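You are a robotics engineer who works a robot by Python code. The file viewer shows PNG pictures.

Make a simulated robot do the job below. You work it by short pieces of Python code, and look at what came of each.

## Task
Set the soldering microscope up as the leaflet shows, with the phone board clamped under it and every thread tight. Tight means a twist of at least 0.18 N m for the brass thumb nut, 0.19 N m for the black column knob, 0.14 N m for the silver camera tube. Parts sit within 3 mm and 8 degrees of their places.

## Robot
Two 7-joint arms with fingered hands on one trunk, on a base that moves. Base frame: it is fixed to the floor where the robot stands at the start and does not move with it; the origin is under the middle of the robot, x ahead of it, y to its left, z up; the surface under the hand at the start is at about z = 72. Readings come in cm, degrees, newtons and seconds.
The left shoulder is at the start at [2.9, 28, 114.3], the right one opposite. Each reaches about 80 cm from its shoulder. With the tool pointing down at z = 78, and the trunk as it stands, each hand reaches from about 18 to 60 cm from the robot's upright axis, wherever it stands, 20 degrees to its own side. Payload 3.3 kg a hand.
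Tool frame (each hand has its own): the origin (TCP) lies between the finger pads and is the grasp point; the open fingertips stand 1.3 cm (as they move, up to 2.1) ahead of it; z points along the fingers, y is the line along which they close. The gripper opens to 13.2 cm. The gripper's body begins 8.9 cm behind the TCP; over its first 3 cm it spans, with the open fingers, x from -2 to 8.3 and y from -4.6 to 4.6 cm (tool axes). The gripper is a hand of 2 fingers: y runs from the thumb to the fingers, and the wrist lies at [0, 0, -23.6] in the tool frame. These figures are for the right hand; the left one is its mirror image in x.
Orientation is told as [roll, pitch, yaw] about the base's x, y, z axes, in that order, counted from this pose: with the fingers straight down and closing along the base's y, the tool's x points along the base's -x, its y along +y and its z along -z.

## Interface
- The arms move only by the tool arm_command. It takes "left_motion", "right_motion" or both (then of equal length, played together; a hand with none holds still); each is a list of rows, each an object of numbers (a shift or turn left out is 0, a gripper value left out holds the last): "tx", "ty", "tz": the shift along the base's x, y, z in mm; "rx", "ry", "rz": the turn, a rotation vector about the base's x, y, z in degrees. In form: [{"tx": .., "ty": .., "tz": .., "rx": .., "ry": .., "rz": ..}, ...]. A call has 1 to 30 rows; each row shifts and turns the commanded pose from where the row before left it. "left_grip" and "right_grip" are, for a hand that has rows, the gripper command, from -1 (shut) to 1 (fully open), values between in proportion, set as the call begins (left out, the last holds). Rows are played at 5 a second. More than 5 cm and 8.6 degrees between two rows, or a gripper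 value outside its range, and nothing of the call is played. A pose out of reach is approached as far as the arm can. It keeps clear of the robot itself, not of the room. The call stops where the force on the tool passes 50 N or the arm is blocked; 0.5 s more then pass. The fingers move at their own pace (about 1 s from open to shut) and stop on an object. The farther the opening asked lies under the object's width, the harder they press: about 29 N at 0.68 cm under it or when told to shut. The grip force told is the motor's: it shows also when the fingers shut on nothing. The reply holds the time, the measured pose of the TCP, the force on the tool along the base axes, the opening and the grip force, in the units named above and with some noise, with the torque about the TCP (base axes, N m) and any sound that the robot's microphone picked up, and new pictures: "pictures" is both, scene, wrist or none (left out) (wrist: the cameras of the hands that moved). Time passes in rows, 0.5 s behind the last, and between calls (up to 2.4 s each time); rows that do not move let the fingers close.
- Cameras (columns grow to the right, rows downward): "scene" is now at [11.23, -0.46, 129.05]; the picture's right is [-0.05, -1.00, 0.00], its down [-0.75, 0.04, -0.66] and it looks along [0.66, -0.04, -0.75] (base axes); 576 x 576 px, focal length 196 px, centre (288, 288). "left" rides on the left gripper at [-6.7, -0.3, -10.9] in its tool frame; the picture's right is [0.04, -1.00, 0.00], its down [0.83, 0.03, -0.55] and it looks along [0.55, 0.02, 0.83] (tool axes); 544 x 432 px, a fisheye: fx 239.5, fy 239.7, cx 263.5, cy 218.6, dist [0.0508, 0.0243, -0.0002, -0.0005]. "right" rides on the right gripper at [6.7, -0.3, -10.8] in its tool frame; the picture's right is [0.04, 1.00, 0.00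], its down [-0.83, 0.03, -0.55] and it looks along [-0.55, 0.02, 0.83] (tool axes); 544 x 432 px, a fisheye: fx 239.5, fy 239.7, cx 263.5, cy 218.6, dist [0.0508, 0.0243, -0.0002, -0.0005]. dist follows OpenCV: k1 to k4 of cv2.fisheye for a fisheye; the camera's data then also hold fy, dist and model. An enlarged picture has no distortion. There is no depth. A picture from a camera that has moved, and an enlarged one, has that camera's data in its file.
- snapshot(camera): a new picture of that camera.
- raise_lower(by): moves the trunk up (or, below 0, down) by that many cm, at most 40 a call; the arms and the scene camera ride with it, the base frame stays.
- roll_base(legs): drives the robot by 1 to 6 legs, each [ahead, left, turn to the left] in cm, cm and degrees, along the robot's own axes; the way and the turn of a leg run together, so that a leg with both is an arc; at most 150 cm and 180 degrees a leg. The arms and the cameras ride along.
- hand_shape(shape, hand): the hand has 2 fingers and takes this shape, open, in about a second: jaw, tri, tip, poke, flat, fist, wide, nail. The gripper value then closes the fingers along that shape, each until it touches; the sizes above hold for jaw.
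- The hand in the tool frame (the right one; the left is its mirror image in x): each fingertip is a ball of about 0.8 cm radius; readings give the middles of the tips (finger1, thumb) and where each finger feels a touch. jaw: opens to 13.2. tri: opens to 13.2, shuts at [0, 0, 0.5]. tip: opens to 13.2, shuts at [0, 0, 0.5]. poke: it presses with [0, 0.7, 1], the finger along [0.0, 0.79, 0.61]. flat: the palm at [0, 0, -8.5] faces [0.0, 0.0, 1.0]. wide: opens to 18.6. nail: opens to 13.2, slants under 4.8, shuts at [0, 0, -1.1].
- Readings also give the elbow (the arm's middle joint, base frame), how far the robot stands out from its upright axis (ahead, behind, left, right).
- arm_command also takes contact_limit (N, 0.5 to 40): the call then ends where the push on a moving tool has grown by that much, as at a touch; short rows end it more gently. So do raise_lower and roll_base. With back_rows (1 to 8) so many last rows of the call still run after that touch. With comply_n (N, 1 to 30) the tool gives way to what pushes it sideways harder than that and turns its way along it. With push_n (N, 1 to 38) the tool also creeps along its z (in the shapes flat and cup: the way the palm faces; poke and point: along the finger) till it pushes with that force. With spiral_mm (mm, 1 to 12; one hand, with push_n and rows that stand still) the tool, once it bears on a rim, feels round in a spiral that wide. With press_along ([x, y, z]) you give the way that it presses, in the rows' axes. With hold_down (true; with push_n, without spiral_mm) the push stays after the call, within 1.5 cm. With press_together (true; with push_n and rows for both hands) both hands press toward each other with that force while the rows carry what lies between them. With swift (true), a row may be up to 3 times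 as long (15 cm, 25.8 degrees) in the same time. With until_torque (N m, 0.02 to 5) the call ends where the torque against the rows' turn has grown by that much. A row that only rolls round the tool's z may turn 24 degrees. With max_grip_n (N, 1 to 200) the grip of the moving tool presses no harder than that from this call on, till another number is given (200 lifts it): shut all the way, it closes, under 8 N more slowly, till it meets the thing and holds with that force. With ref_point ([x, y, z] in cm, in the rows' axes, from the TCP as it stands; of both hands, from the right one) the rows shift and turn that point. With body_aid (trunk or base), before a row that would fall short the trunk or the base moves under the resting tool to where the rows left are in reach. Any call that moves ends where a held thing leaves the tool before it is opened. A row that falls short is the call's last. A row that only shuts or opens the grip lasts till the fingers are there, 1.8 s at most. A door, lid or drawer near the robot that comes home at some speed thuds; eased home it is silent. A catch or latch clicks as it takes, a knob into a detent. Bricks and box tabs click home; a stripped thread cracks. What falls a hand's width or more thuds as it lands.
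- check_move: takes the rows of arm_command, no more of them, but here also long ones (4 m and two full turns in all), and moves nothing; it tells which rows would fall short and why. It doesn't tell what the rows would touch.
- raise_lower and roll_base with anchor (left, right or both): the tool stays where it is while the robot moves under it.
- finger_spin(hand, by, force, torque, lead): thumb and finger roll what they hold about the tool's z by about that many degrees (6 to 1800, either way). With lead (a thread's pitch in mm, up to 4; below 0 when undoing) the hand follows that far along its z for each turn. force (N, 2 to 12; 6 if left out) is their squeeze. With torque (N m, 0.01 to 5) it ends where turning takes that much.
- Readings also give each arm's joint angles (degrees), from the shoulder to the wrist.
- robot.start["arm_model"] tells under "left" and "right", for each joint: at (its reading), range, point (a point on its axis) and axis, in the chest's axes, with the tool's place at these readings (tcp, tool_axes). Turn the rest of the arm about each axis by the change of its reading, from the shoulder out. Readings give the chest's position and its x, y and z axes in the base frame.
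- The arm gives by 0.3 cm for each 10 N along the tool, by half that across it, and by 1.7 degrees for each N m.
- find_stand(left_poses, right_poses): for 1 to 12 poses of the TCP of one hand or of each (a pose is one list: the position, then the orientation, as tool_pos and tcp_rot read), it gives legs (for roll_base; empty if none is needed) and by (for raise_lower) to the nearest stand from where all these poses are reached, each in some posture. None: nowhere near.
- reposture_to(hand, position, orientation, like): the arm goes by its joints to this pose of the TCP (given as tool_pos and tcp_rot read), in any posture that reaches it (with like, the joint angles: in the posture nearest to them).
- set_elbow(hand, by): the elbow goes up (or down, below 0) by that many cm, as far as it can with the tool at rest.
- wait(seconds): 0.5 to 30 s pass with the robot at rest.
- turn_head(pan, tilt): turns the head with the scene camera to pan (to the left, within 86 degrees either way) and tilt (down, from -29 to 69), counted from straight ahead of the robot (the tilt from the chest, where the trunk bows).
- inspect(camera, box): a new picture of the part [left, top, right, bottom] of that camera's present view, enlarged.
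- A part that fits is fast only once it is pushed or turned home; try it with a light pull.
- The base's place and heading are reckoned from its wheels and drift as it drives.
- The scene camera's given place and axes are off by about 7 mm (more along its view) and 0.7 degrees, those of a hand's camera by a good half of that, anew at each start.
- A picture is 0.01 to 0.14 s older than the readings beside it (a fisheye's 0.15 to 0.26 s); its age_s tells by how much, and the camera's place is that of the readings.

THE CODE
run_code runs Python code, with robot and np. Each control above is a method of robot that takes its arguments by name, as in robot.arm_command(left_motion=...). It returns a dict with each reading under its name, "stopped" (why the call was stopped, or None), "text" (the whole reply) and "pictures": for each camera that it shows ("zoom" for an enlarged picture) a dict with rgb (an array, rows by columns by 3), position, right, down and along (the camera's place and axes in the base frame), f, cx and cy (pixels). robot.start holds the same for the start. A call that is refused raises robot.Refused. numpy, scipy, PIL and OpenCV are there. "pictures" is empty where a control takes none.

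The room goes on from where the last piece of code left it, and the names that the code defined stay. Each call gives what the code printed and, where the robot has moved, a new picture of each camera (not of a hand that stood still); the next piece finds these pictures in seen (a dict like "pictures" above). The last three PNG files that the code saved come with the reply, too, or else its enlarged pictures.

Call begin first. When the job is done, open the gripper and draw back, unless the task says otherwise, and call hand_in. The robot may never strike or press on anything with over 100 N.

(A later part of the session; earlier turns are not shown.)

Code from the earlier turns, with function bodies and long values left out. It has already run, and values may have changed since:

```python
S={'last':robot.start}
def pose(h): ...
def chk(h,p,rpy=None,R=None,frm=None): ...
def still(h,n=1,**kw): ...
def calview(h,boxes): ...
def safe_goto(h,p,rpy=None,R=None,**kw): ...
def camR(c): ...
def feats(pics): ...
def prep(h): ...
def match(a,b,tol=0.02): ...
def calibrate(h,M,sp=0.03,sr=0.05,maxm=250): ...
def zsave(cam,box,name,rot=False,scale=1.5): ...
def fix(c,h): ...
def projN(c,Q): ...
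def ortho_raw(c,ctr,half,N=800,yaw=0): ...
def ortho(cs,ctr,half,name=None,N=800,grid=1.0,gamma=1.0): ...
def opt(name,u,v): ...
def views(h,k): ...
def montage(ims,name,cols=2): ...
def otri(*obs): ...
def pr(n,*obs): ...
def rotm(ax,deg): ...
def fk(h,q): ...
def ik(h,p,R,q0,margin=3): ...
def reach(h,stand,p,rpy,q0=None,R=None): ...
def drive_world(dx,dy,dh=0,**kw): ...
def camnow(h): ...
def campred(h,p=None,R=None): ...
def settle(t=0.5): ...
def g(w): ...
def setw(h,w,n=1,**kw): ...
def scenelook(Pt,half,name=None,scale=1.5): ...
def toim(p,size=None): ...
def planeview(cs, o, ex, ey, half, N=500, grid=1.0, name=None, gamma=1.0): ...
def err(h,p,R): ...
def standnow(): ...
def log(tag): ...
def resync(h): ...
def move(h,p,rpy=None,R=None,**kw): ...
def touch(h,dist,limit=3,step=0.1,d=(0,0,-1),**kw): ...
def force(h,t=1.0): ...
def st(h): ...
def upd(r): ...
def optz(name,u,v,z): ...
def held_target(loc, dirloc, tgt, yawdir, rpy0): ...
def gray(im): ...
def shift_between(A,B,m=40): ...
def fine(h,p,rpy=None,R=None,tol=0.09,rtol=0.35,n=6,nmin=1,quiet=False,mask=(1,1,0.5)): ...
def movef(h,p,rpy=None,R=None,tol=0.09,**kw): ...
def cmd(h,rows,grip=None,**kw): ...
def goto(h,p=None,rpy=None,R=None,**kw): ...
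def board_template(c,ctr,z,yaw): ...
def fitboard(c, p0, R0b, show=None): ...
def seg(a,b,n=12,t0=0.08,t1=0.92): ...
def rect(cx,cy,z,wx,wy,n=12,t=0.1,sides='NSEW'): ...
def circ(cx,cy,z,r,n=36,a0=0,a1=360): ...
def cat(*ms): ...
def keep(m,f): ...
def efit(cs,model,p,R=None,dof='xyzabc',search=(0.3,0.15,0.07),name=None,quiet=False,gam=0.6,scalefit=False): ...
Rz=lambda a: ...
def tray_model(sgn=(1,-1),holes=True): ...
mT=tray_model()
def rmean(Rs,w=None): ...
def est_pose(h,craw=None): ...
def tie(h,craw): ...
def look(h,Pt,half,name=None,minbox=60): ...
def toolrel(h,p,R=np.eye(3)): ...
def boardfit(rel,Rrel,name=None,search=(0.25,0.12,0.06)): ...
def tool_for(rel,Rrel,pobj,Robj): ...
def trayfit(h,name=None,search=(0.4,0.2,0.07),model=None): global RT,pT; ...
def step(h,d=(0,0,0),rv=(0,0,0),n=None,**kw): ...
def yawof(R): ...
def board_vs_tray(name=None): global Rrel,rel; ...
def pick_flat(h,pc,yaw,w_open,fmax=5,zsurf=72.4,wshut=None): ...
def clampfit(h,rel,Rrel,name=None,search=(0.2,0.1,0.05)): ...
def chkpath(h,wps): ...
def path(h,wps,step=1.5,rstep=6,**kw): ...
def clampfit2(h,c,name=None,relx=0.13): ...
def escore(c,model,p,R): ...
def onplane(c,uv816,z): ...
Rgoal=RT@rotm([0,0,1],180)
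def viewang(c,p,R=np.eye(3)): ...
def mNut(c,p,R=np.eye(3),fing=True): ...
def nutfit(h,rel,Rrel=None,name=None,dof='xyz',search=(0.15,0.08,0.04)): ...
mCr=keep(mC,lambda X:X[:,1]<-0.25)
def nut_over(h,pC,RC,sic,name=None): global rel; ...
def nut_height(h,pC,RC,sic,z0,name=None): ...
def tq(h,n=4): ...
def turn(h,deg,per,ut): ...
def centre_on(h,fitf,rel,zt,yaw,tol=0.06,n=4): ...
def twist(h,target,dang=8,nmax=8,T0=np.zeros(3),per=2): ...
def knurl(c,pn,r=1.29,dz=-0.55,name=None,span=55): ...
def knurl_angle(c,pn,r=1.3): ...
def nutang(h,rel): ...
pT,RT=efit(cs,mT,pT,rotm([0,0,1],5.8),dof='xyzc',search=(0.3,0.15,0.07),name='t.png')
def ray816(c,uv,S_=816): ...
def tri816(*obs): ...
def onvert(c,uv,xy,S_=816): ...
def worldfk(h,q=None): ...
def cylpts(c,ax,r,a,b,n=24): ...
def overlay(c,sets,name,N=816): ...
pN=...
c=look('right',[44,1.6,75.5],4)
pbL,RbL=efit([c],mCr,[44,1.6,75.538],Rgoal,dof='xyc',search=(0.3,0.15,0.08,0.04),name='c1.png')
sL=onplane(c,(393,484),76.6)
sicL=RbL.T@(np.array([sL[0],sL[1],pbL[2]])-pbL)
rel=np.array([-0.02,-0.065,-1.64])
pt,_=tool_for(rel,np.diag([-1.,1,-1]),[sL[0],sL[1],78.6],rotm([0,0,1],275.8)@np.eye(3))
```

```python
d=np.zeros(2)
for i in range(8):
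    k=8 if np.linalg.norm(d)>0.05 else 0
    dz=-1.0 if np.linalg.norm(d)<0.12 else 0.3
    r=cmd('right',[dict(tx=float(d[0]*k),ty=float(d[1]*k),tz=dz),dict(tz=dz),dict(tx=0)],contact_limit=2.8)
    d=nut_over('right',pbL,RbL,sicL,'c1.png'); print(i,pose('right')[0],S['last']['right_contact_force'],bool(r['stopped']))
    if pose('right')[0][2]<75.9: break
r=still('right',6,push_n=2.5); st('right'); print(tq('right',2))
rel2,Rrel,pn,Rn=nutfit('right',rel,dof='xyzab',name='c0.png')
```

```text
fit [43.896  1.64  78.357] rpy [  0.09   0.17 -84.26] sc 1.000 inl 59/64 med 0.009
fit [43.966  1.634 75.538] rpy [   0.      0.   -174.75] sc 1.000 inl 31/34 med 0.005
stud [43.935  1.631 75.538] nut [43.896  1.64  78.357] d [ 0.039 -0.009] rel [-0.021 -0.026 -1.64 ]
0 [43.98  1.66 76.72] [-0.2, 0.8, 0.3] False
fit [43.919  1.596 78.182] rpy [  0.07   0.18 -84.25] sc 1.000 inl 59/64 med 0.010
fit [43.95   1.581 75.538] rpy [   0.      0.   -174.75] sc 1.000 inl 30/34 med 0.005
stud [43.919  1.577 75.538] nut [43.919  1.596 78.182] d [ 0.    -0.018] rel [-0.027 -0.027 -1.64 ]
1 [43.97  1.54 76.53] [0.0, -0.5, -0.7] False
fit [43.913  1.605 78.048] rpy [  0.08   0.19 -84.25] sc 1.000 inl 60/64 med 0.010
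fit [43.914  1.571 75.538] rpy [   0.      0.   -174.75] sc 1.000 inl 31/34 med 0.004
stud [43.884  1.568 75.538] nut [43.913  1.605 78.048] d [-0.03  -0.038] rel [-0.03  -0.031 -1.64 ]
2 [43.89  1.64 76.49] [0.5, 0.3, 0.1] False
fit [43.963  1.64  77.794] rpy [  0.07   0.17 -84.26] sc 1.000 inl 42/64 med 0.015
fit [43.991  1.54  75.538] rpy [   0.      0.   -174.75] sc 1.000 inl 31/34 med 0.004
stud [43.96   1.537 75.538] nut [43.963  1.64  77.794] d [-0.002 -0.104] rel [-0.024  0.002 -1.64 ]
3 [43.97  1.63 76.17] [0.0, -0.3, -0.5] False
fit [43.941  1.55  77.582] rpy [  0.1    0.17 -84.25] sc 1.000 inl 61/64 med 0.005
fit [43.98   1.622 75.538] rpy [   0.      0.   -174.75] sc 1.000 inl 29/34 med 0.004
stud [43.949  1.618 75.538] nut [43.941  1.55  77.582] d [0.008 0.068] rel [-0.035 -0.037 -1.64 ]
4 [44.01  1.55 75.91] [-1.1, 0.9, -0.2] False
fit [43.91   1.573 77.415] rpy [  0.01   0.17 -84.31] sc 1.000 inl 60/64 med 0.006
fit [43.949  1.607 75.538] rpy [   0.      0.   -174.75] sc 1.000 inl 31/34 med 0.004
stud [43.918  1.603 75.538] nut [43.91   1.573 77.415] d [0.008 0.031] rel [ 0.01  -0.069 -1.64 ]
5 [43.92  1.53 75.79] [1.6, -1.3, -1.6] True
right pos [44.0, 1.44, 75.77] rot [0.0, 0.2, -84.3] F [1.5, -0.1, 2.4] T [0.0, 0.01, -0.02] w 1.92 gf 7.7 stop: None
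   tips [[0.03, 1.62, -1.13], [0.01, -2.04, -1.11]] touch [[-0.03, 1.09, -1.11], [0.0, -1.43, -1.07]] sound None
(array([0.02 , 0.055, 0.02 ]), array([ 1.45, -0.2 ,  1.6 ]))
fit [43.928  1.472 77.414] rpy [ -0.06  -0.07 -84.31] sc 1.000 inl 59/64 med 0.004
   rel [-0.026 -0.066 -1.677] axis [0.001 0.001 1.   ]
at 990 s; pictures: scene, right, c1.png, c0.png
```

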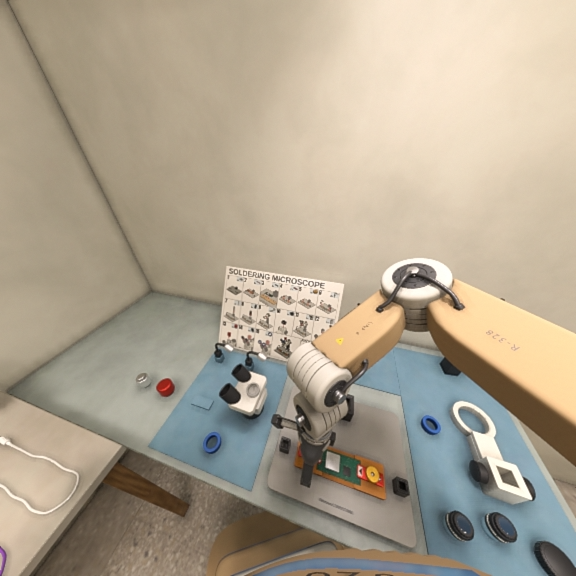

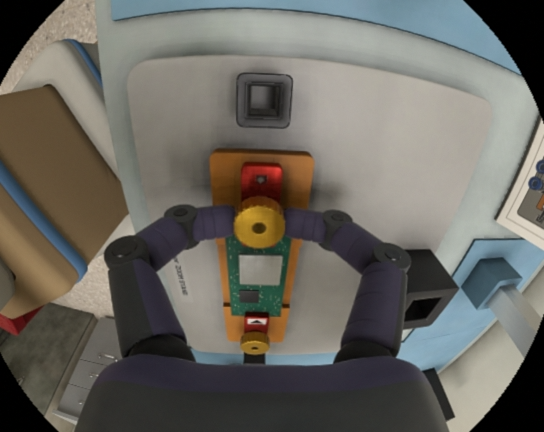

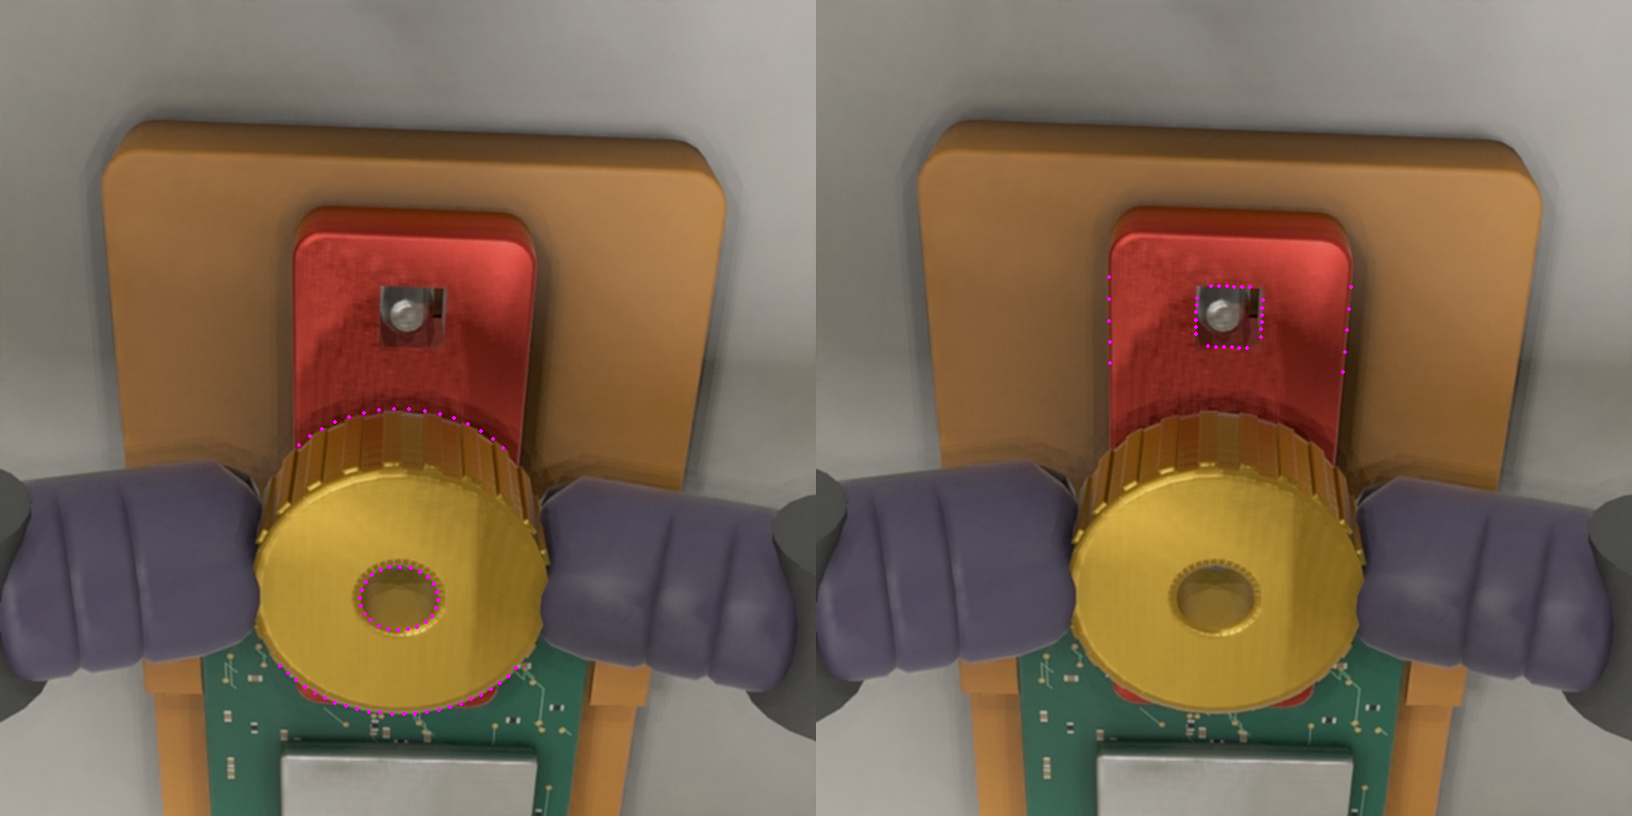

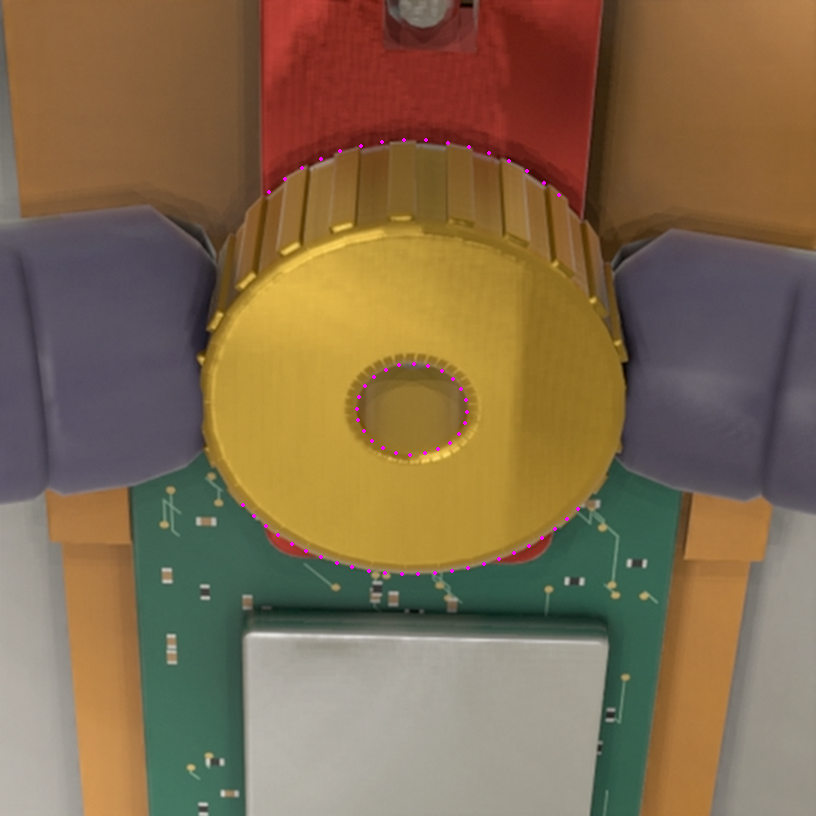

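```python
cmd('right',[dict(tx=0.5),dict(tx=0)])
pn=nut_height('right',pbL,RbL,sicL,77.4)
r=upd(robot.finger_spin(hand='right',by=1440,force=6,torque=0.1,lead=0.8)); print(r['text'][-120:],r['stopped'],r['time_s']); resync('right'); st('right'); print(r['right_joint angles'])
pn=nut_height('right',pbL,RbL,sicL,77.05,'c1.png')
```

```text
nut top over clamp 1.942 nut [43.925  1.508 77.48 ] rel [-0.023 -0.084 -1.727]
], [-0.5635, 0.8261, -0.0017], [0.0304, 0.0227, 0.9993]]
head pan, tilt: [-12.0, 35.1]
fingers rolled: 1180.0
strokes: 7 None 1050.9
right pos [43.72, 1.52, 75.15] rot [-0.7, -0.1, -4.9] F [-0.4, -0.4, 1.2] T [0.0, -0.07, 0.03] w 2.82 gf 0.0 stop: None
   tips [[0.01, 2.21, -1.06], [-0.04, -2.29, -1.08]] touch None sound None
[77.4, 6.6, -100.1, 112.2, -84.9, -17.5, 145.4]
nut top over clamp 0.935 nut [44.128  1.463 76.473] rel [-0.388 -0.054 -1.263]
at 1051 s; pictures: scene, right, c1.png
```

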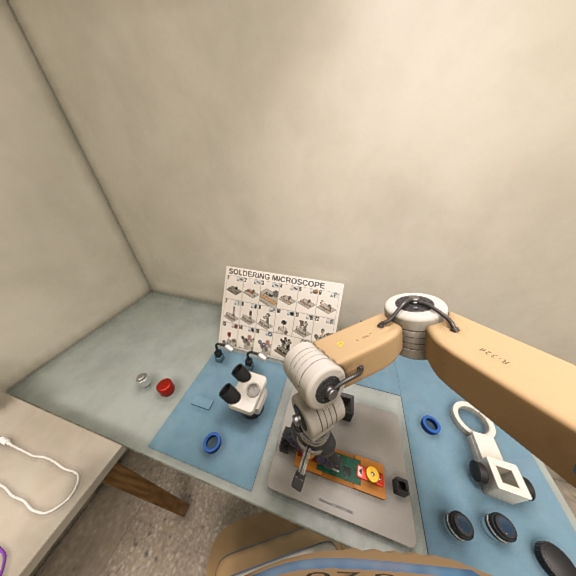

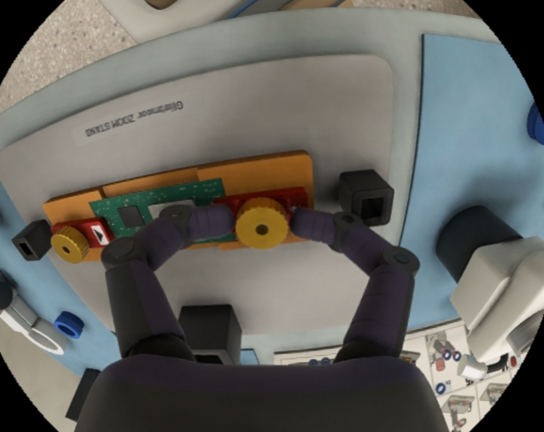

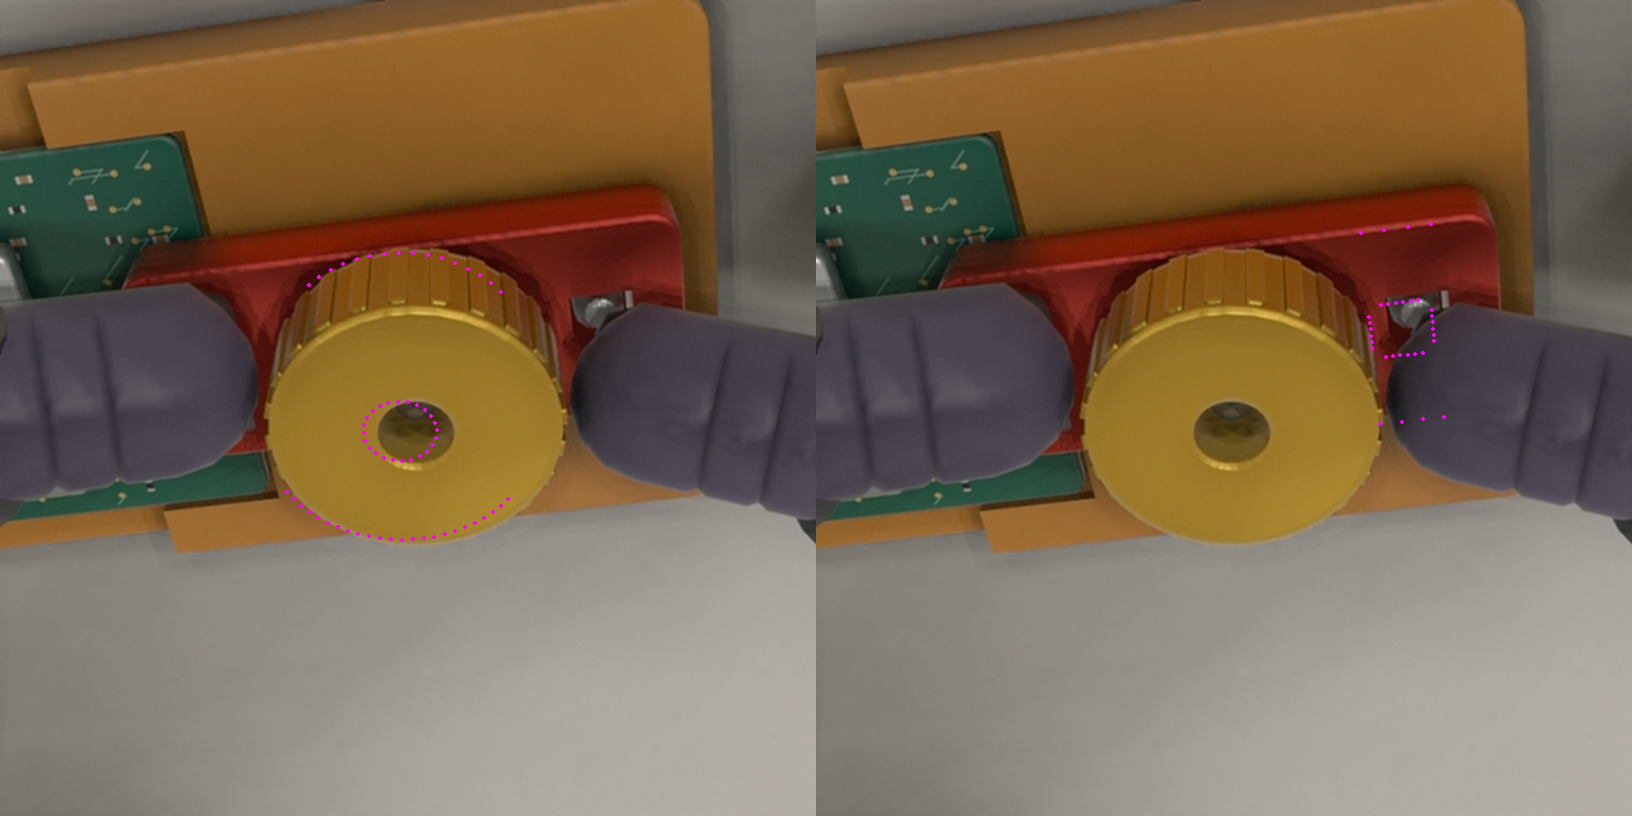

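```python
print(r['text'][:300]); print([k for k in r if k not in S['last'] or True][-8:])
goto('right',[43.92,1.55,75.6],rpy=[0,0,-5],step=0.2,grip=g(3.6))
r=upd(robot.set_elbow(hand='right',by=5)); print(r['right_joint angles'])
path('right',[([43.92,1.55,75.6],[0,0,90]),([43.92,1.55,75.6],[0,0,185]),([43.92,1.55,75.6],[0,0,275.8])],rstep=8,contact_limit=3)
pn=nut_height('right',pbL,RbL,sicL,77.1,'c1.png'); print(S['last']['right_joint angles'])
```

```text
time_s: 1050.9
left_tool_pos: [13.68, 41.75, 90.44]
left_tcp_rot: [-0.1, -0.1, 141.6]
left_contact_force: [1.2, 0.6, 0.9]
left_mean force: [0.13, -0.15, 0.1]
left_ft_torque: [0.03, 0.03, -0.02]
left_gripper_width: 3.49
left_grasp_force: 0.1
left_shape: nail
left_fingertips: [[0.0, 2.46, -1.07], [0.0
['robot x, y, heading', 'stands out', 'chest position', 'chest axes', 'head pan, tilt', 'fingers rolled', 'strokes', 'pictures']
right pos [44.04, 1.66, 75.74] rot [0.1, 0.1, -5.1] F [-0.4, 0.5, 0.3] T [-0.05, 0.0, 0.01] w 3.36 gf 0.1 stop: None
[95.2, 1.5, -119.1, 116.4, -62.1, -9.8, 150.9]
nut top over clamp 1.615 nut [43.919  1.564 77.153] rel [-0.057 -0.087 -1.388]
[100.1, -3.0, -127.2, 116.2, -52.6, -8.2, -127.8]
at 1062 s; pictures: scene, right, c1.png
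```

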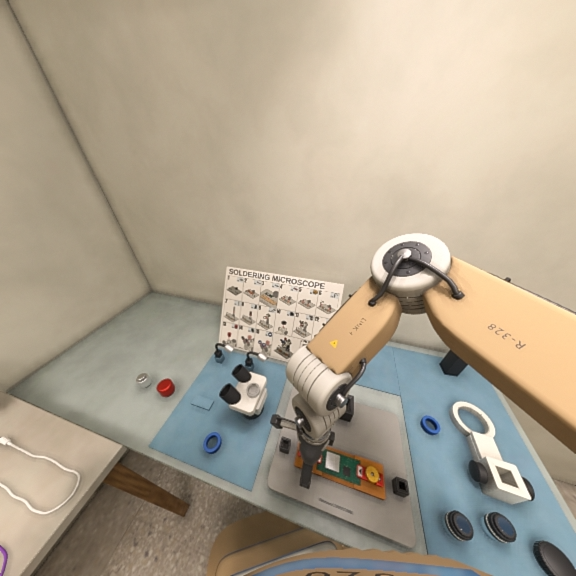

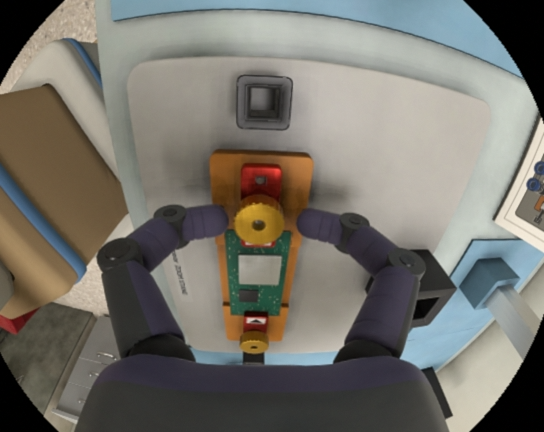

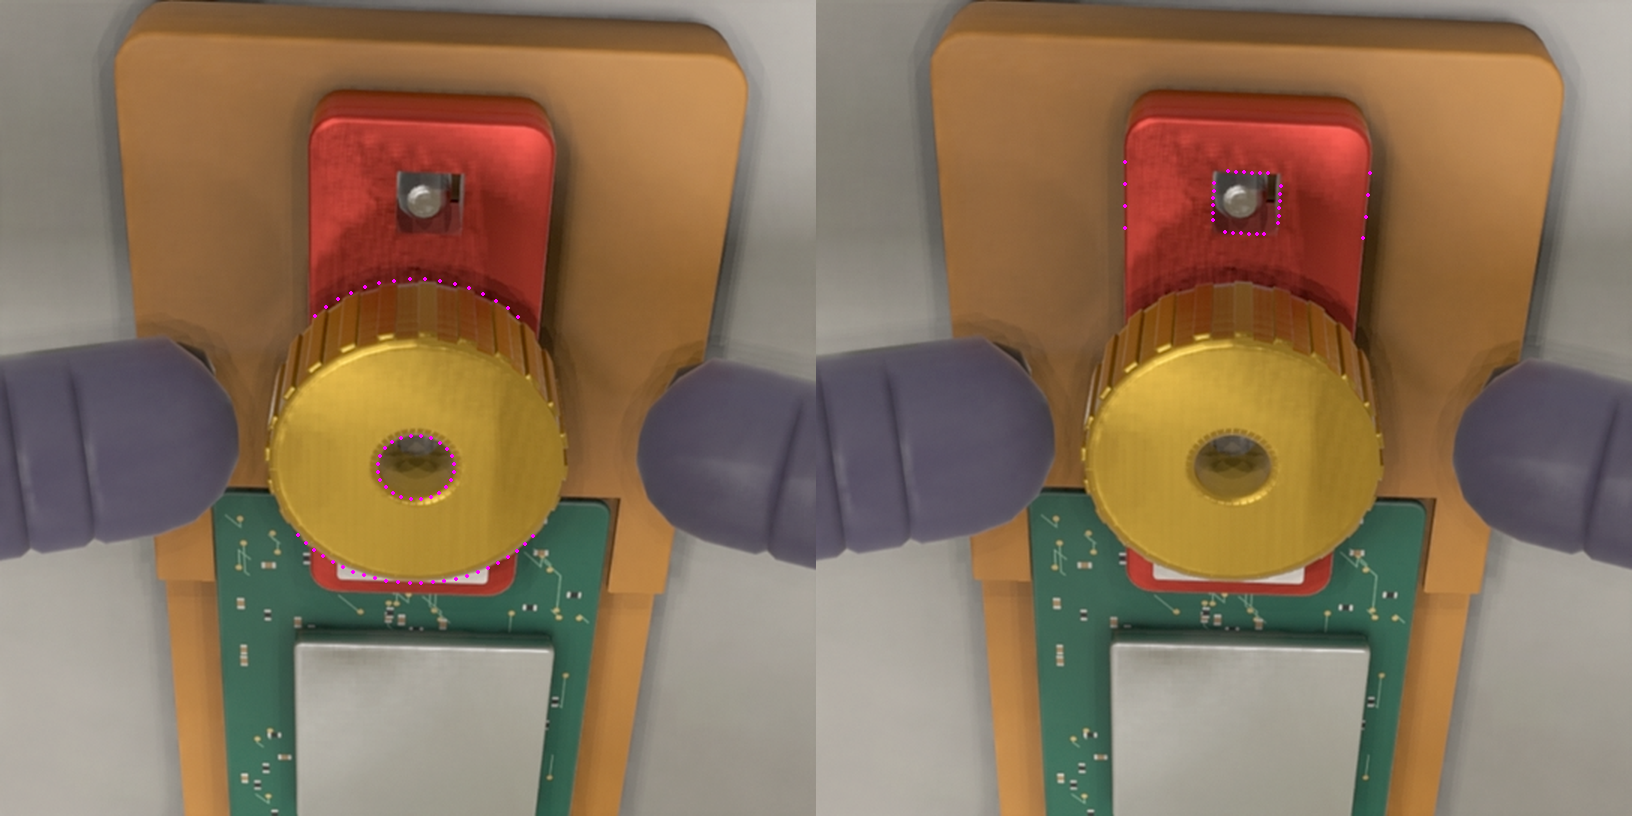

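```python
def rot_to(h,p,yaw_from,yaw_to,rstep=10,**kw):
    n=int(np.ceil(abs(yaw_to-yaw_from)/80)); 
    return path(h,[(p,[0,0,y]) for y in np.linspace(yaw_from,yaw_to,n+1)[1:]],rstep=rstep,**kw)
def stroke(h,deg,ut,per=6,seglen=48,lead=0.1):
    p0=pose(h)[0].copy(); done=0
    while done<deg:
        p=pose(h)[0]; F=np.array(S['last'][h+'_contact_force'])
        d=p0-p; d[2]=0; d=d*(np.linalg.norm(d)>0.12)*0.7; n=int(seglen/per)
        r=cmd(h,[dict(rz=-per,tx=float(d[0]*10/n),ty=float(d[1]*10/n),tz=float(-lead*10*per/360))]*n,until_torque=ut); done+=seglen
        print('   yaw',r[h+'_tcp_rot'][2],'dp',(pose(h)[0]-p0).round(2),'Tz',r[h+'_ft_torque'][2],'F',r[h+'_contact_force'])
        if r['stopped']: return True
        if r[h+'_ft_torque'][2]>ut+0.03: return True
    return False
cL=np.array([43.92,1.55,75.55])
for k in range(3):
    rel=centre_on('right',nutfit,np.array([0,-0.05,77.12-pose('right')[0][2]])*np.array([1,1,-1]),75.55,276,tol=0.08,n=3)
    cmd('right',[dict(tx=0)]*3,grip=-1,max_grip_n=8)
    hit=stroke('right',240,0.08)
    print(tq('right',2)); yw=S['last']['right_tcp_rot'][2]%360
    setw('right',3.5,2); resync('right')
    if hit: break
    rot_to('right',cL,yw if yw<300 else yw-360,275.8,contact_limit=3)
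```

```text
fit [43.949  1.524 77.09 ] rpy [  0.25  -0.18 -84.02] sc 1.000 inl 58/64 med 0.005
   rel [-0.094 -0.051 -1.33 ] axis [-0.005  0.003  1.   ]
fit [43.914  1.519 77.055] rpy [  0.25  -0.2  -84.02] sc 1.000 inl 60/64 med 0.004
   rel [-0.086 -0.022 -1.539] axis [-0.005  0.003  1.   ]
fit [43.901  1.458 77.047] rpy [  0.23  -0.18 -84.05] sc 1.000 inl 56/64 med 0.007
   rel [-0.015 -0.019 -1.504] axis [-0.004  0.003  1.   ]
   yaw -132.2 dp [-0.04 -0.04  0.04] Tz 0.01 F [-1.2, -3.5, 0.5]
   yaw 179.6 dp [-0.09 -0.14  0.11] Tz 0.03 F [-1.9, -0.8, -0.3]
   yaw 132.0 dp [ 0.06  0.   -0.05] Tz 0.04 F [-4.6, -2.1, -0.4]
   yaw 84.0 dp [-0.02  0.   -0.13] Tz 0.02 F [-6.0, -3.0, 1.0]
   yaw 36.0 dp [ 0.01  0.02 -0.09] Tz 0.01 F [-6.9, 2.1, -0.7]
(array([-0.065, -0.06 ,  0.025]), array([-6.3,  3.4,  0. ]))
right pos [44.29, 1.51, 75.58] rot [-0.1, -0.4, -177.6] F [-0.4, -0.6, 0.7] T [0.05, -0.01, 0.01] w 3.55 gf 0.2 stop: stopped in row 17 (right hand): the force on the tool changed by as much as was asked; the commanded pose now lies on the row's line, as far along as the tool got
Traceback (most recent call last):
  File "code149", line 22, in <module>
    rot_to('right',cL,yw if yw<300 else yw-360,275.8,contact_limit=3)
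    ~~~~~~^^^^^^^^^^^^^^^^^^^^^^^^^^^^^^^^^^^^^^^^^^^^^^^^^^^^^^^^^^^
  File "code149", line 3, in rot_to
    return path(h,[(p,[0,0,y]) for y in np.linspace(yaw_from,yaw_to,n+1)[1:]],rstep=rstep,**kw)
  File "code108", line 10, in path
    if r['stopped']: brief(h); raise RuntimeError('stopped '+str(r['stopped']))
                               ^^^^^^^^^^^^^^^^^^^^^^^^^^^^^^^^^^^^^^^^^^^^^^^^
RuntimeError: stopped stopped in row 17 (right hand): the force on the tool changed by as much as was asked; the commanded pose now lies on the row's line, as far along as the tool got
at 1084 s; pictures: scene, right, 1543_zoom.png, 1546_zoom.png, 1549_zoom.png
```

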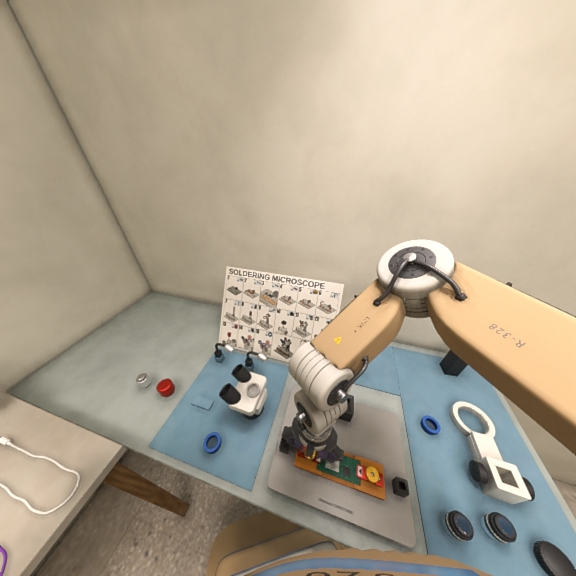

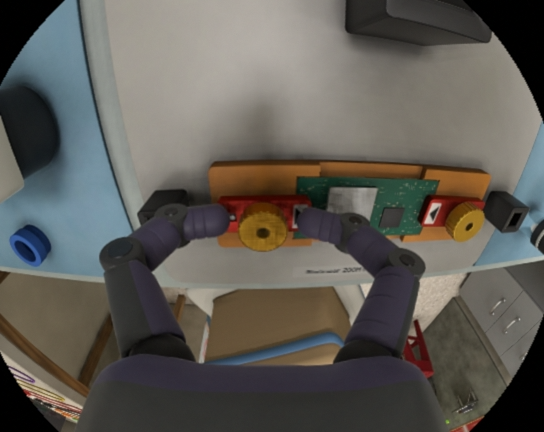

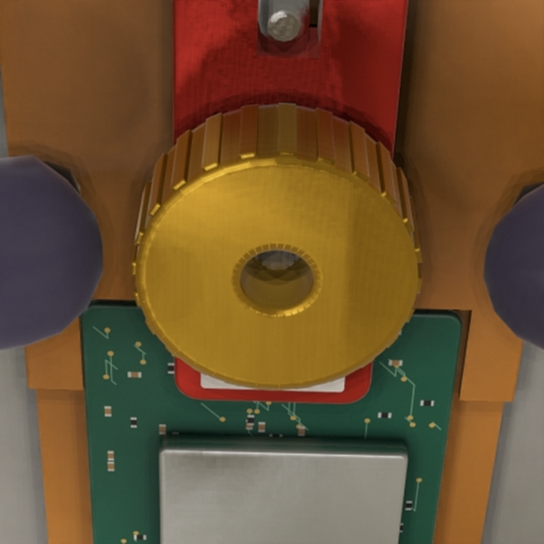

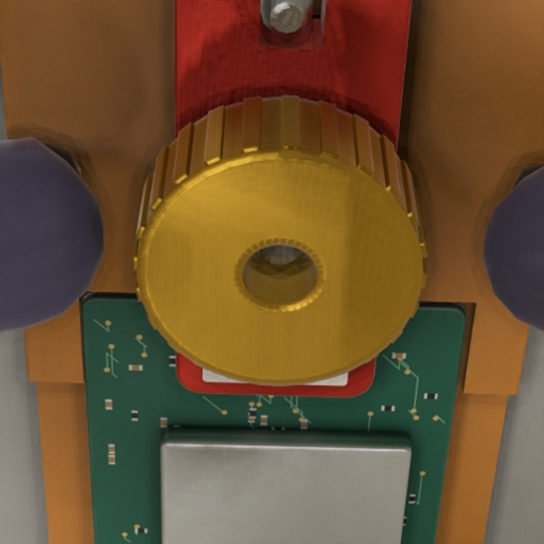

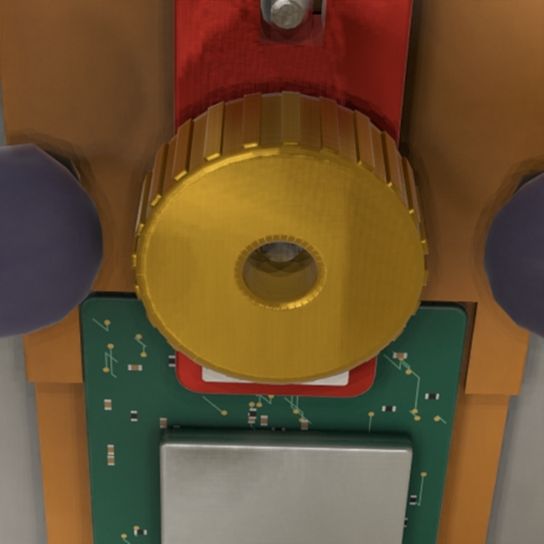

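```python
def stroke(h,deg,ut,per=6,seglen=30,lead=0.1,kf=0.025):
    p0=pose(h)[0].copy(); done=0
    while done<deg:
        F=np.array(S['last'][h+'_contact_force']); d=np.where(np.abs(F)>1.2,F*kf,0); n=int(seglen/per)
        r=cmd(h,[dict(rz=-per,tx=float(d[0]*10/n),ty=float(d[1]*10/n),tz=float(d[2]*10/n-lead*10*per/360))]*n,until_torque=ut); done+=seglen
        print('   yaw',r[h+'_tcp_rot'][2],'dp',(pose(h)[0]-p0).round(2),'Tz',r[h+'_ft_torque'][2],'F',r[h+'_contact_force'])
        if r['stopped']: return True
        if r[h+'_ft_torque'][2]>ut+0.03: return True
    return False
resync('right'); cL=np.array([43.92,1.55,75.75])
goto('right',cL,rpy=[0,0,182],step=0.2,grip=g(3.8))
rot_to('right',cL,182,275.8,contact_limit=4)
pn=nut_height('right',pbL,RbL,sicL,77.05)
rel=centre_on('right',nutfit,np.array([0,-0.05,-(77.08-pose('right')[0][2])]),75.55,276,tol=0.08,n=3)
cmd('right',[dict(tx=0)]*3,grip=-1,max_grip_n=8)
hit=stroke('right',240,0.08); print(hit,tq('right',2)); st('right')
```

```text
right pos [44.03, 1.69, 75.71] rot [0.3, 0.2, -177.6] F [0.2, 0.1, 0.9] T [0.01, -0.03, 0.01] w 3.71 gf 0.0 stop: None
right pos [43.99, 1.64, 75.71] rot [0.4, 0.0, -161.1] F [-0.9, 0.0, 1.4] T [0.08, 0.0, 0.02] w 3.74 gf 0.1 stop: stopped in row 4 (right hand): the force on the tool changed by as much as was asked; the commanded pose now lies on the row's line, as far along as the tool got
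Traceback (most recent call last):
  File "code150", line 12, in <module>
    rot_to('right',cL,182,275.8,contact_limit=4)
    ~~~~~~^^^^^^^^^^^^^^^^^^^^^^^^^^^^^^^^^^^^^^
  File "code149", line 3, in rot_to
    return path(h,[(p,[0,0,y]) for y in np.linspace(yaw_from,yaw_to,n+1)[1:]],rstep=rstep,**kw)
  File "code108", line 10, in path
    if r['stopped']: brief(h); raise RuntimeError('stopped '+str(r['stopped']))
                               ^^^^^^^^^^^^^^^^^^^^^^^^^^^^^^^^^^^^^^^^^^^^^^^^
RuntimeError: stopped stopped in row 4 (right hand): the force on the tool changed by as much as was asked; the commanded pose now lies on the row's line, as far along as the tool got
at 1086 s; pictures: scene, right
```

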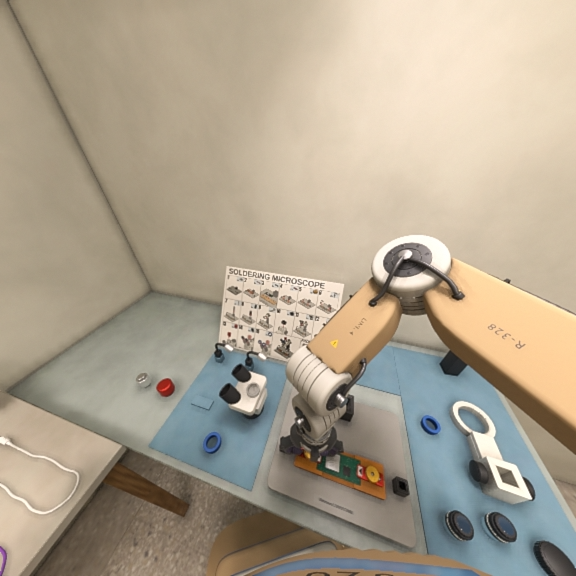

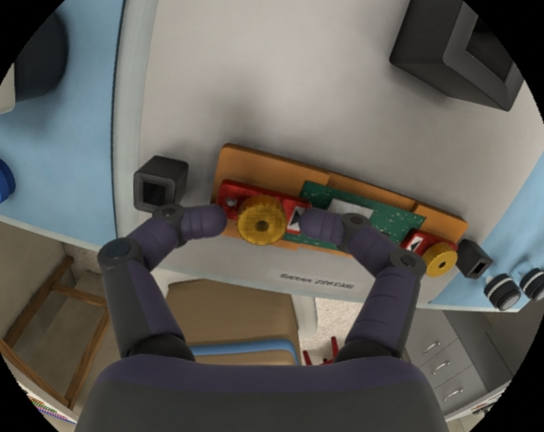

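```python
st('right')
cUp=np.array([43.92,1.55,76.6])
goto('right',cUp,rpy=[0,0,199],step=0.3,grip=g(3.3))
rot_to('right',cUp,199,275.8,contact_limit=4)
goto('right',[43.92,1.55,75.6],step=0.3,contact_limit=4)
pn=nut_height('right',pbL,RbL,sicL,77.05)
rel=centre_on('right',nutfit,np.array([0,-0.05,-(77.08-pose('right')[0][2])]),75.55,276,tol=0.08,n=3)
cmd('right',[dict(tx=0)]*3,grip=-1,max_grip_n=8)
hit=stroke('right',240,0.08); print(hit,tq('right',2)); st('right')
```

```text
right pos [43.99, 1.64, 75.71] rot [0.4, 0.0, -161.1] F [-0.9, 0.0, 1.4] T [0.08, 0.0, 0.02] w 3.74 gf 0.1 stop: stopped in row 4 (right hand): the force on the tool changed by as much as was asked; the commanded pose now lies on the row's line, as far along as the tool got
   tips [[0.05, 2.74, -1.02], [-0.04, -2.72, -1.18]] touch [None, [0.01, -4.92, -0.73]] sound None
right pos [43.9, 1.36, 76.48] rot [0.1, 0.0, -161.1] F [0.4, 0.2, 0.6] T [-0.02, 0.0, -0.02] w 3.04 gf 0.0 stop: None
right pos [43.8, 1.66, 75.6] rot [-0.3, -0.3, -84.0] F [-0.7, -0.2, 0.6] T [0.03, 0.0, 0.03] w 3.17 gf 0.1 stop: None
nut top over clamp 1.551 nut [43.904  1.562 77.089] rel [-0.114  0.034 -1.502]
fit [43.909  1.556 77.092] rpy [ -0.23  -0.14 -84.03] sc 1.000 inl 49/64 med 0.011
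   rel [-0.12   0.036 -1.5  ] axis [0.004 0.003 1.   ]
fit [43.915  1.506 77.14 ] rpy [ -0.2   -0.14 -84.03] sc 1.000 inl 56/64 med 0.008
   rel [ 0.008 -0.087 -1.542] axis [0.003 0.003 1.   ]
   yaw -114.3 dp [-0.15  0.05 -0.03] Tz 0.05 F [0.6, 0.0, -0.5]
   yaw -144.4 dp [-0.15  0.06 -0.01] Tz 0.05 F [-1.6, -3.7, -1.0]
   yaw -174.4 dp [-0.19  0.02 -0.01] Tz 0.07 F [-2.2, -1.5, 0.0]
   yaw 155.8 dp [-0.25 -0.01 -0.11] Tz 0.08 F [0.0, -1.8, 0.0]
   yaw 125.9 dp [-0.04 -0.38 -0.08] Tz 0.15 F [-0.3, -6.5, 0.5]
True (array([0.065, 0.02 , 0.08 ]), array([ 1.6 , -6.3 ,  0.55]))
right pos [43.95, 1.03, 75.46] rot [0.3, 0.4, 125.9] F [1.5, -6.4, 0.9] T [0.08, 0.0, 0.09] w 1.89 gf 8.2 stop: None
   tips [[-0.09, 1.71, -1.05], [0.07, -2.04, -1.22]] touch [[-0.07, 1.21, -1.07], [-0.14, -1.52, -1.23]] sound None
at 1102 s; pictures: scene, right, 1571_zoom.png, 1573_zoom.png, 1576_zoom.png
```

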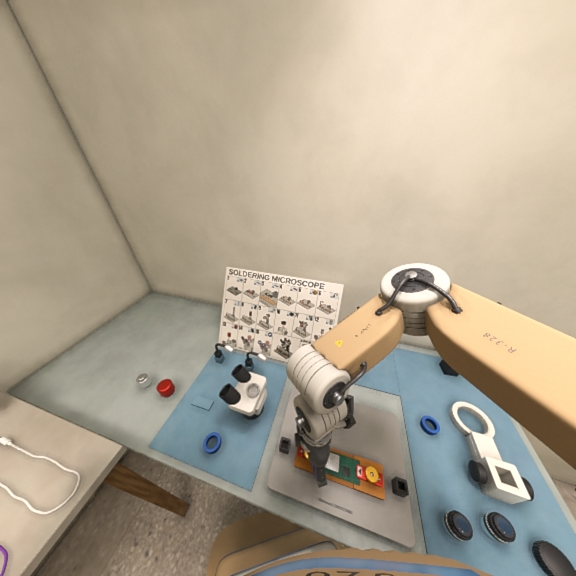

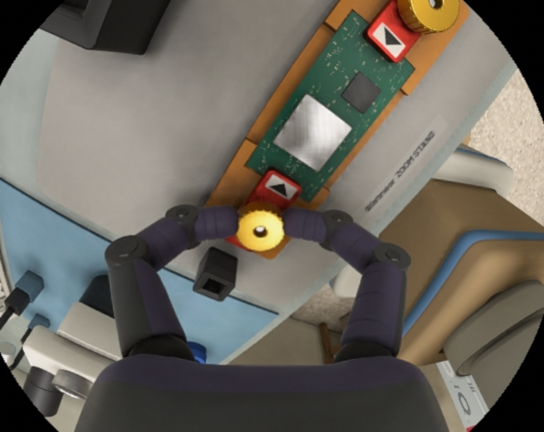

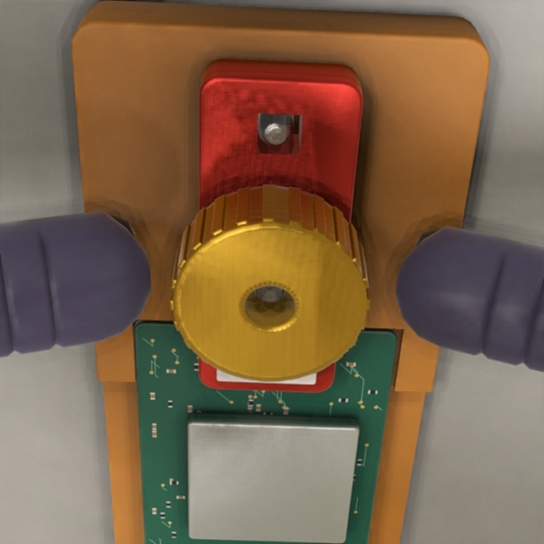

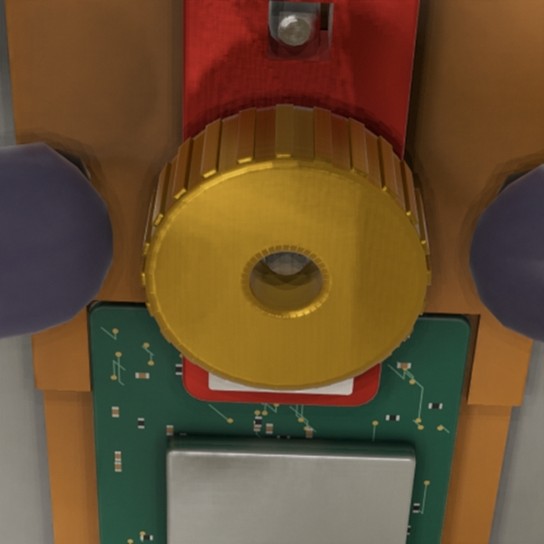

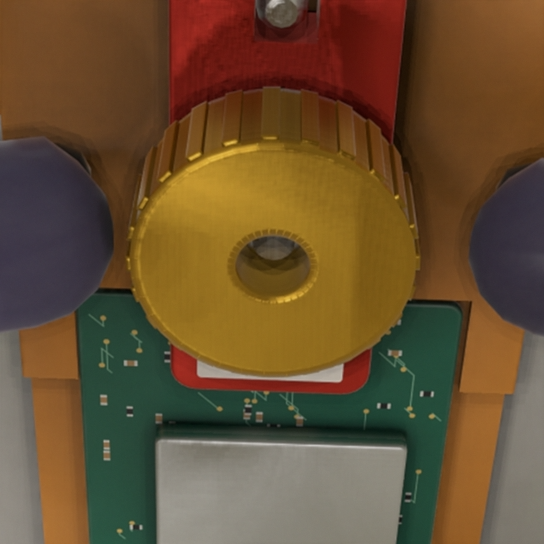

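```python
setw('right',3.2,2); resync('right')
goto('right',[43.92,1.55,75.55],rpy=[0,0,135],step=0.3,rstep=5,contact_limit=4)
rel=centre_on('right',nutfit,np.array([0,-0.05,-1.5]),75.52,135,tol=0.07,n=4)
cmd('right',[dict(tx=0)]*5,grip=-1,max_grip_n=30); print(tq('right',3)); st('right')
def tighten(h,target,nmax=14,big=8,angf=None,fmax=5.5):
    T=[0,0,0]
    for i in range(nmax):
        a=big if T[2]<target-0.05 and i>1 else 4
        cmd(h,[dict(rz=-2)]*int(a/2)); T,F=tq(h,3); print('yaw',S['last'][h+'_tcp_rot'][2],'Tz %.3f'%T[2],F.round(1),pose(h)[0],angf() if angf else '',S['last'][h+'_grasp_force'])
        if T[2]>target or np.hypot(F[0],F[1])>fmax: break
    return T[2]
tighten('right',0.245,angf=lambda: nutang('right',rel)); look('right',[43.9,1.55,76.5],3,'c1.png');
```

```text
right pos [43.72, 1.67, 75.57] rot [-0.1, -0.1, 134.9] F [-0.2, -0.3, 0.9] T [-0.03, -0.03, 0.01] w 3.2 gf 0.0 stop: None
fit [43.939  1.622 77.082] rpy [ -0.07  -0.08 134.9 ] sc 1.000 inl 26/64 med 0.019
   rel [ 0.102 -0.004 -1.5  ] axis [ 0.    -0.002  1.   ]
fit [43.969  1.565 77.126] rpy [ -0.07  -0.08 134.87] sc 1.000 inl 24/64 med 0.022
   rel [ 0.145 -0.004 -1.562] axis [ 0.    -0.002  1.   ]
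fit [43.939  1.34  77.134] rpy [ -0.09  -0.1  134.89] sc 1.000 inl 28/64 med 0.018
   rel [ 0.163  0.164 -1.607] axis [ 0.    -0.002  1.   ]
fit [43.996  1.444 77.188] rpy [ -0.07  -0.08 134.9 ] sc 1.000 inl 31/64 med 0.016
   rel [ 0.096  0.045 -1.615] axis [ 0.    -0.002  1.   ]
(array([0.037, 0.027, 0.043]), array([ 2.533, -1.633,  0.167]))
right pos [43.93, 1.22, 75.36] rot [-0.1, 0.0, 134.8] F [2.6, -1.7, -0.2] T [0.03, 0.03, 0.06] w 1.78 gf 28.8 stop: None
   tips [[-0.01, 1.51, -1.25], [-0.04, -1.97, -1.2]] touch [[-0.11, 1.08, -1.18], [-0.14, -1.3, -1.19]] sound None
yaw 131.0 Tz 0.077 [ 1.7 -1.3 -0.1] [43.8   0.99 75.43] (np.float64(-2.8), array([-0.292, -0.08 , -1.668])) 29.4
yaw 126.9 Tz 0.117 [ 4.1 -1.2  0.3] [43.77  0.98 75.43] (np.float64(1.5), array([-0.296, -0.091, -1.667])) 29.0
yaw 118.9 Tz 0.130 [ 3.1 -2.7  0.3] [43.76  0.94 75.43] (np.float64(2.6), array([-0.357, -0.067, -1.667])) 28.8
yaw 111.1 Tz 0.137 [ 0.8 -2.8 -0.1] [43.86  1.   75.42] (np.float64(3.3), array([-0.372, -0.049, -1.668])) 29.1
yaw 103.3 Tz 0.180 [-0.7 -2.1 -0.1] [43.83  0.97 75.4 ] (np.float64(-3.3), array([-0.402, -0.023, -1.667])) 28.9
yaw 95.2 Tz 0.013 [ -0.5 -12.6  -0.4] [43.77  0.67 75.27] (np.float64(-0.0), array([ 0.076,  0.085, -1.668])) 29.0
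at 1128 s; pictures: scene, right, c1.png
```

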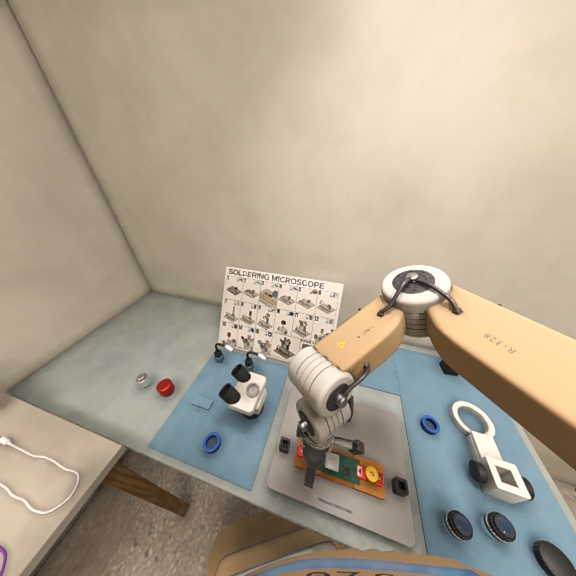

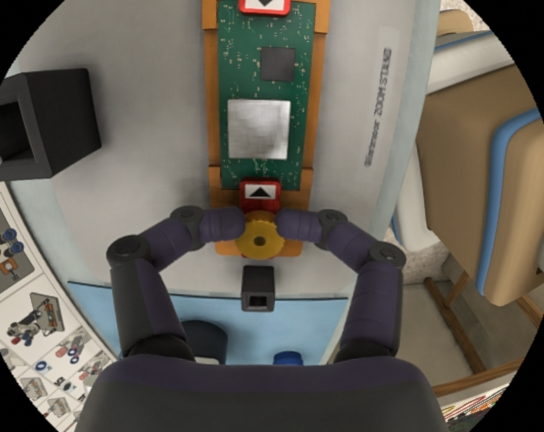

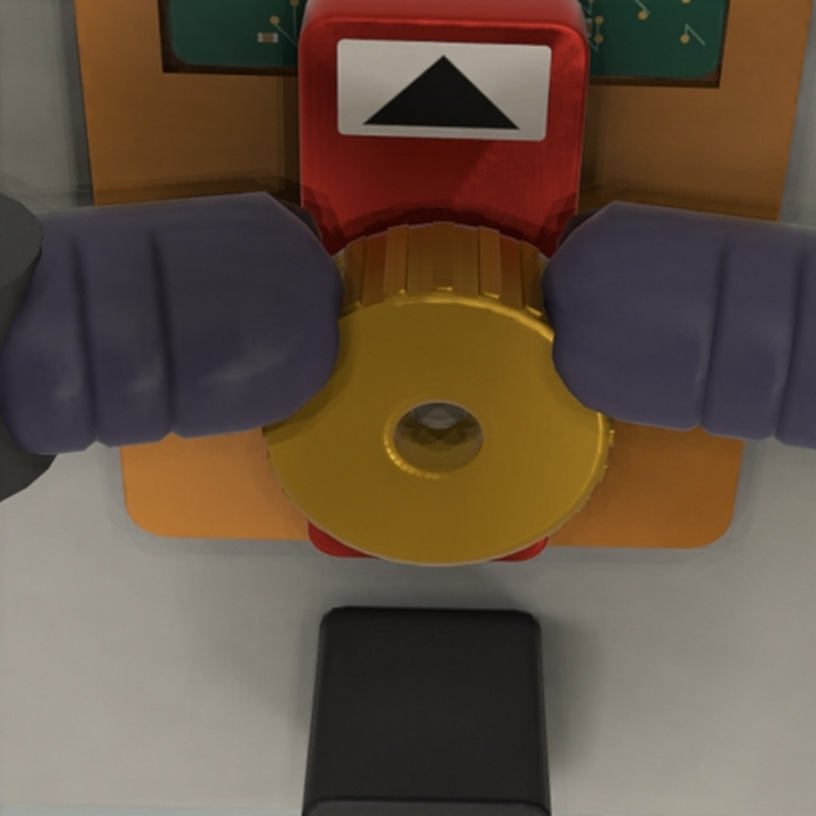

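```python
setw('right',3.4,3); resync('right'); st('right')
goto('right',[43.92,1.3,77.5],rpy=[0,0,96],step=0.4); settle()
cs=[look('right',pT+RT@np.array([0,y,0]),4.3) for y in (6.8,2)]
pT2,RT2=efit(cs,mT,pT,RT,dof='xyc',search=(0.4,0.2,0.07),name='t.png')
c=look('right',[43.9,1.55,77],2.4); p0=np.array([43.92,1.55,77.03])
pn,_=efit([c],mNut(c,p0,fing=False),p0,dof='xyz',search=(0.3,0.15,0.05),name='c1.png')
```

```text
right pos [43.77, 0.71, 75.28] rot [-0.1, 0.2, 95.2] F [-0.4, -1.0, 0.5] T [0.01, 0.0, 0.01] w 3.56 gf 0.2 stop: None
   tips [[-0.01, 2.59, -1.06], [0.06, -2.58, -1.17]] touch None sound None
right pos [43.97, 1.69, 77.64] rot [0.0, -0.1, 95.7] F [0.2, -0.1, 0.5] T [0.0, 0.01, 0.02] w 3.56 gf 0.1 stop: None
fit [44.463 -5.133 74.782] rpy [0.   0.   5.47] sc 1.000 inl 39/152 med 0.009
fit [43.782  1.594 76.963] rpy [0. 0. 0.] sc 1.000 inl 59/64 med 0.006
at 1132 s; pictures: scene, right, t.png, c1.png
```

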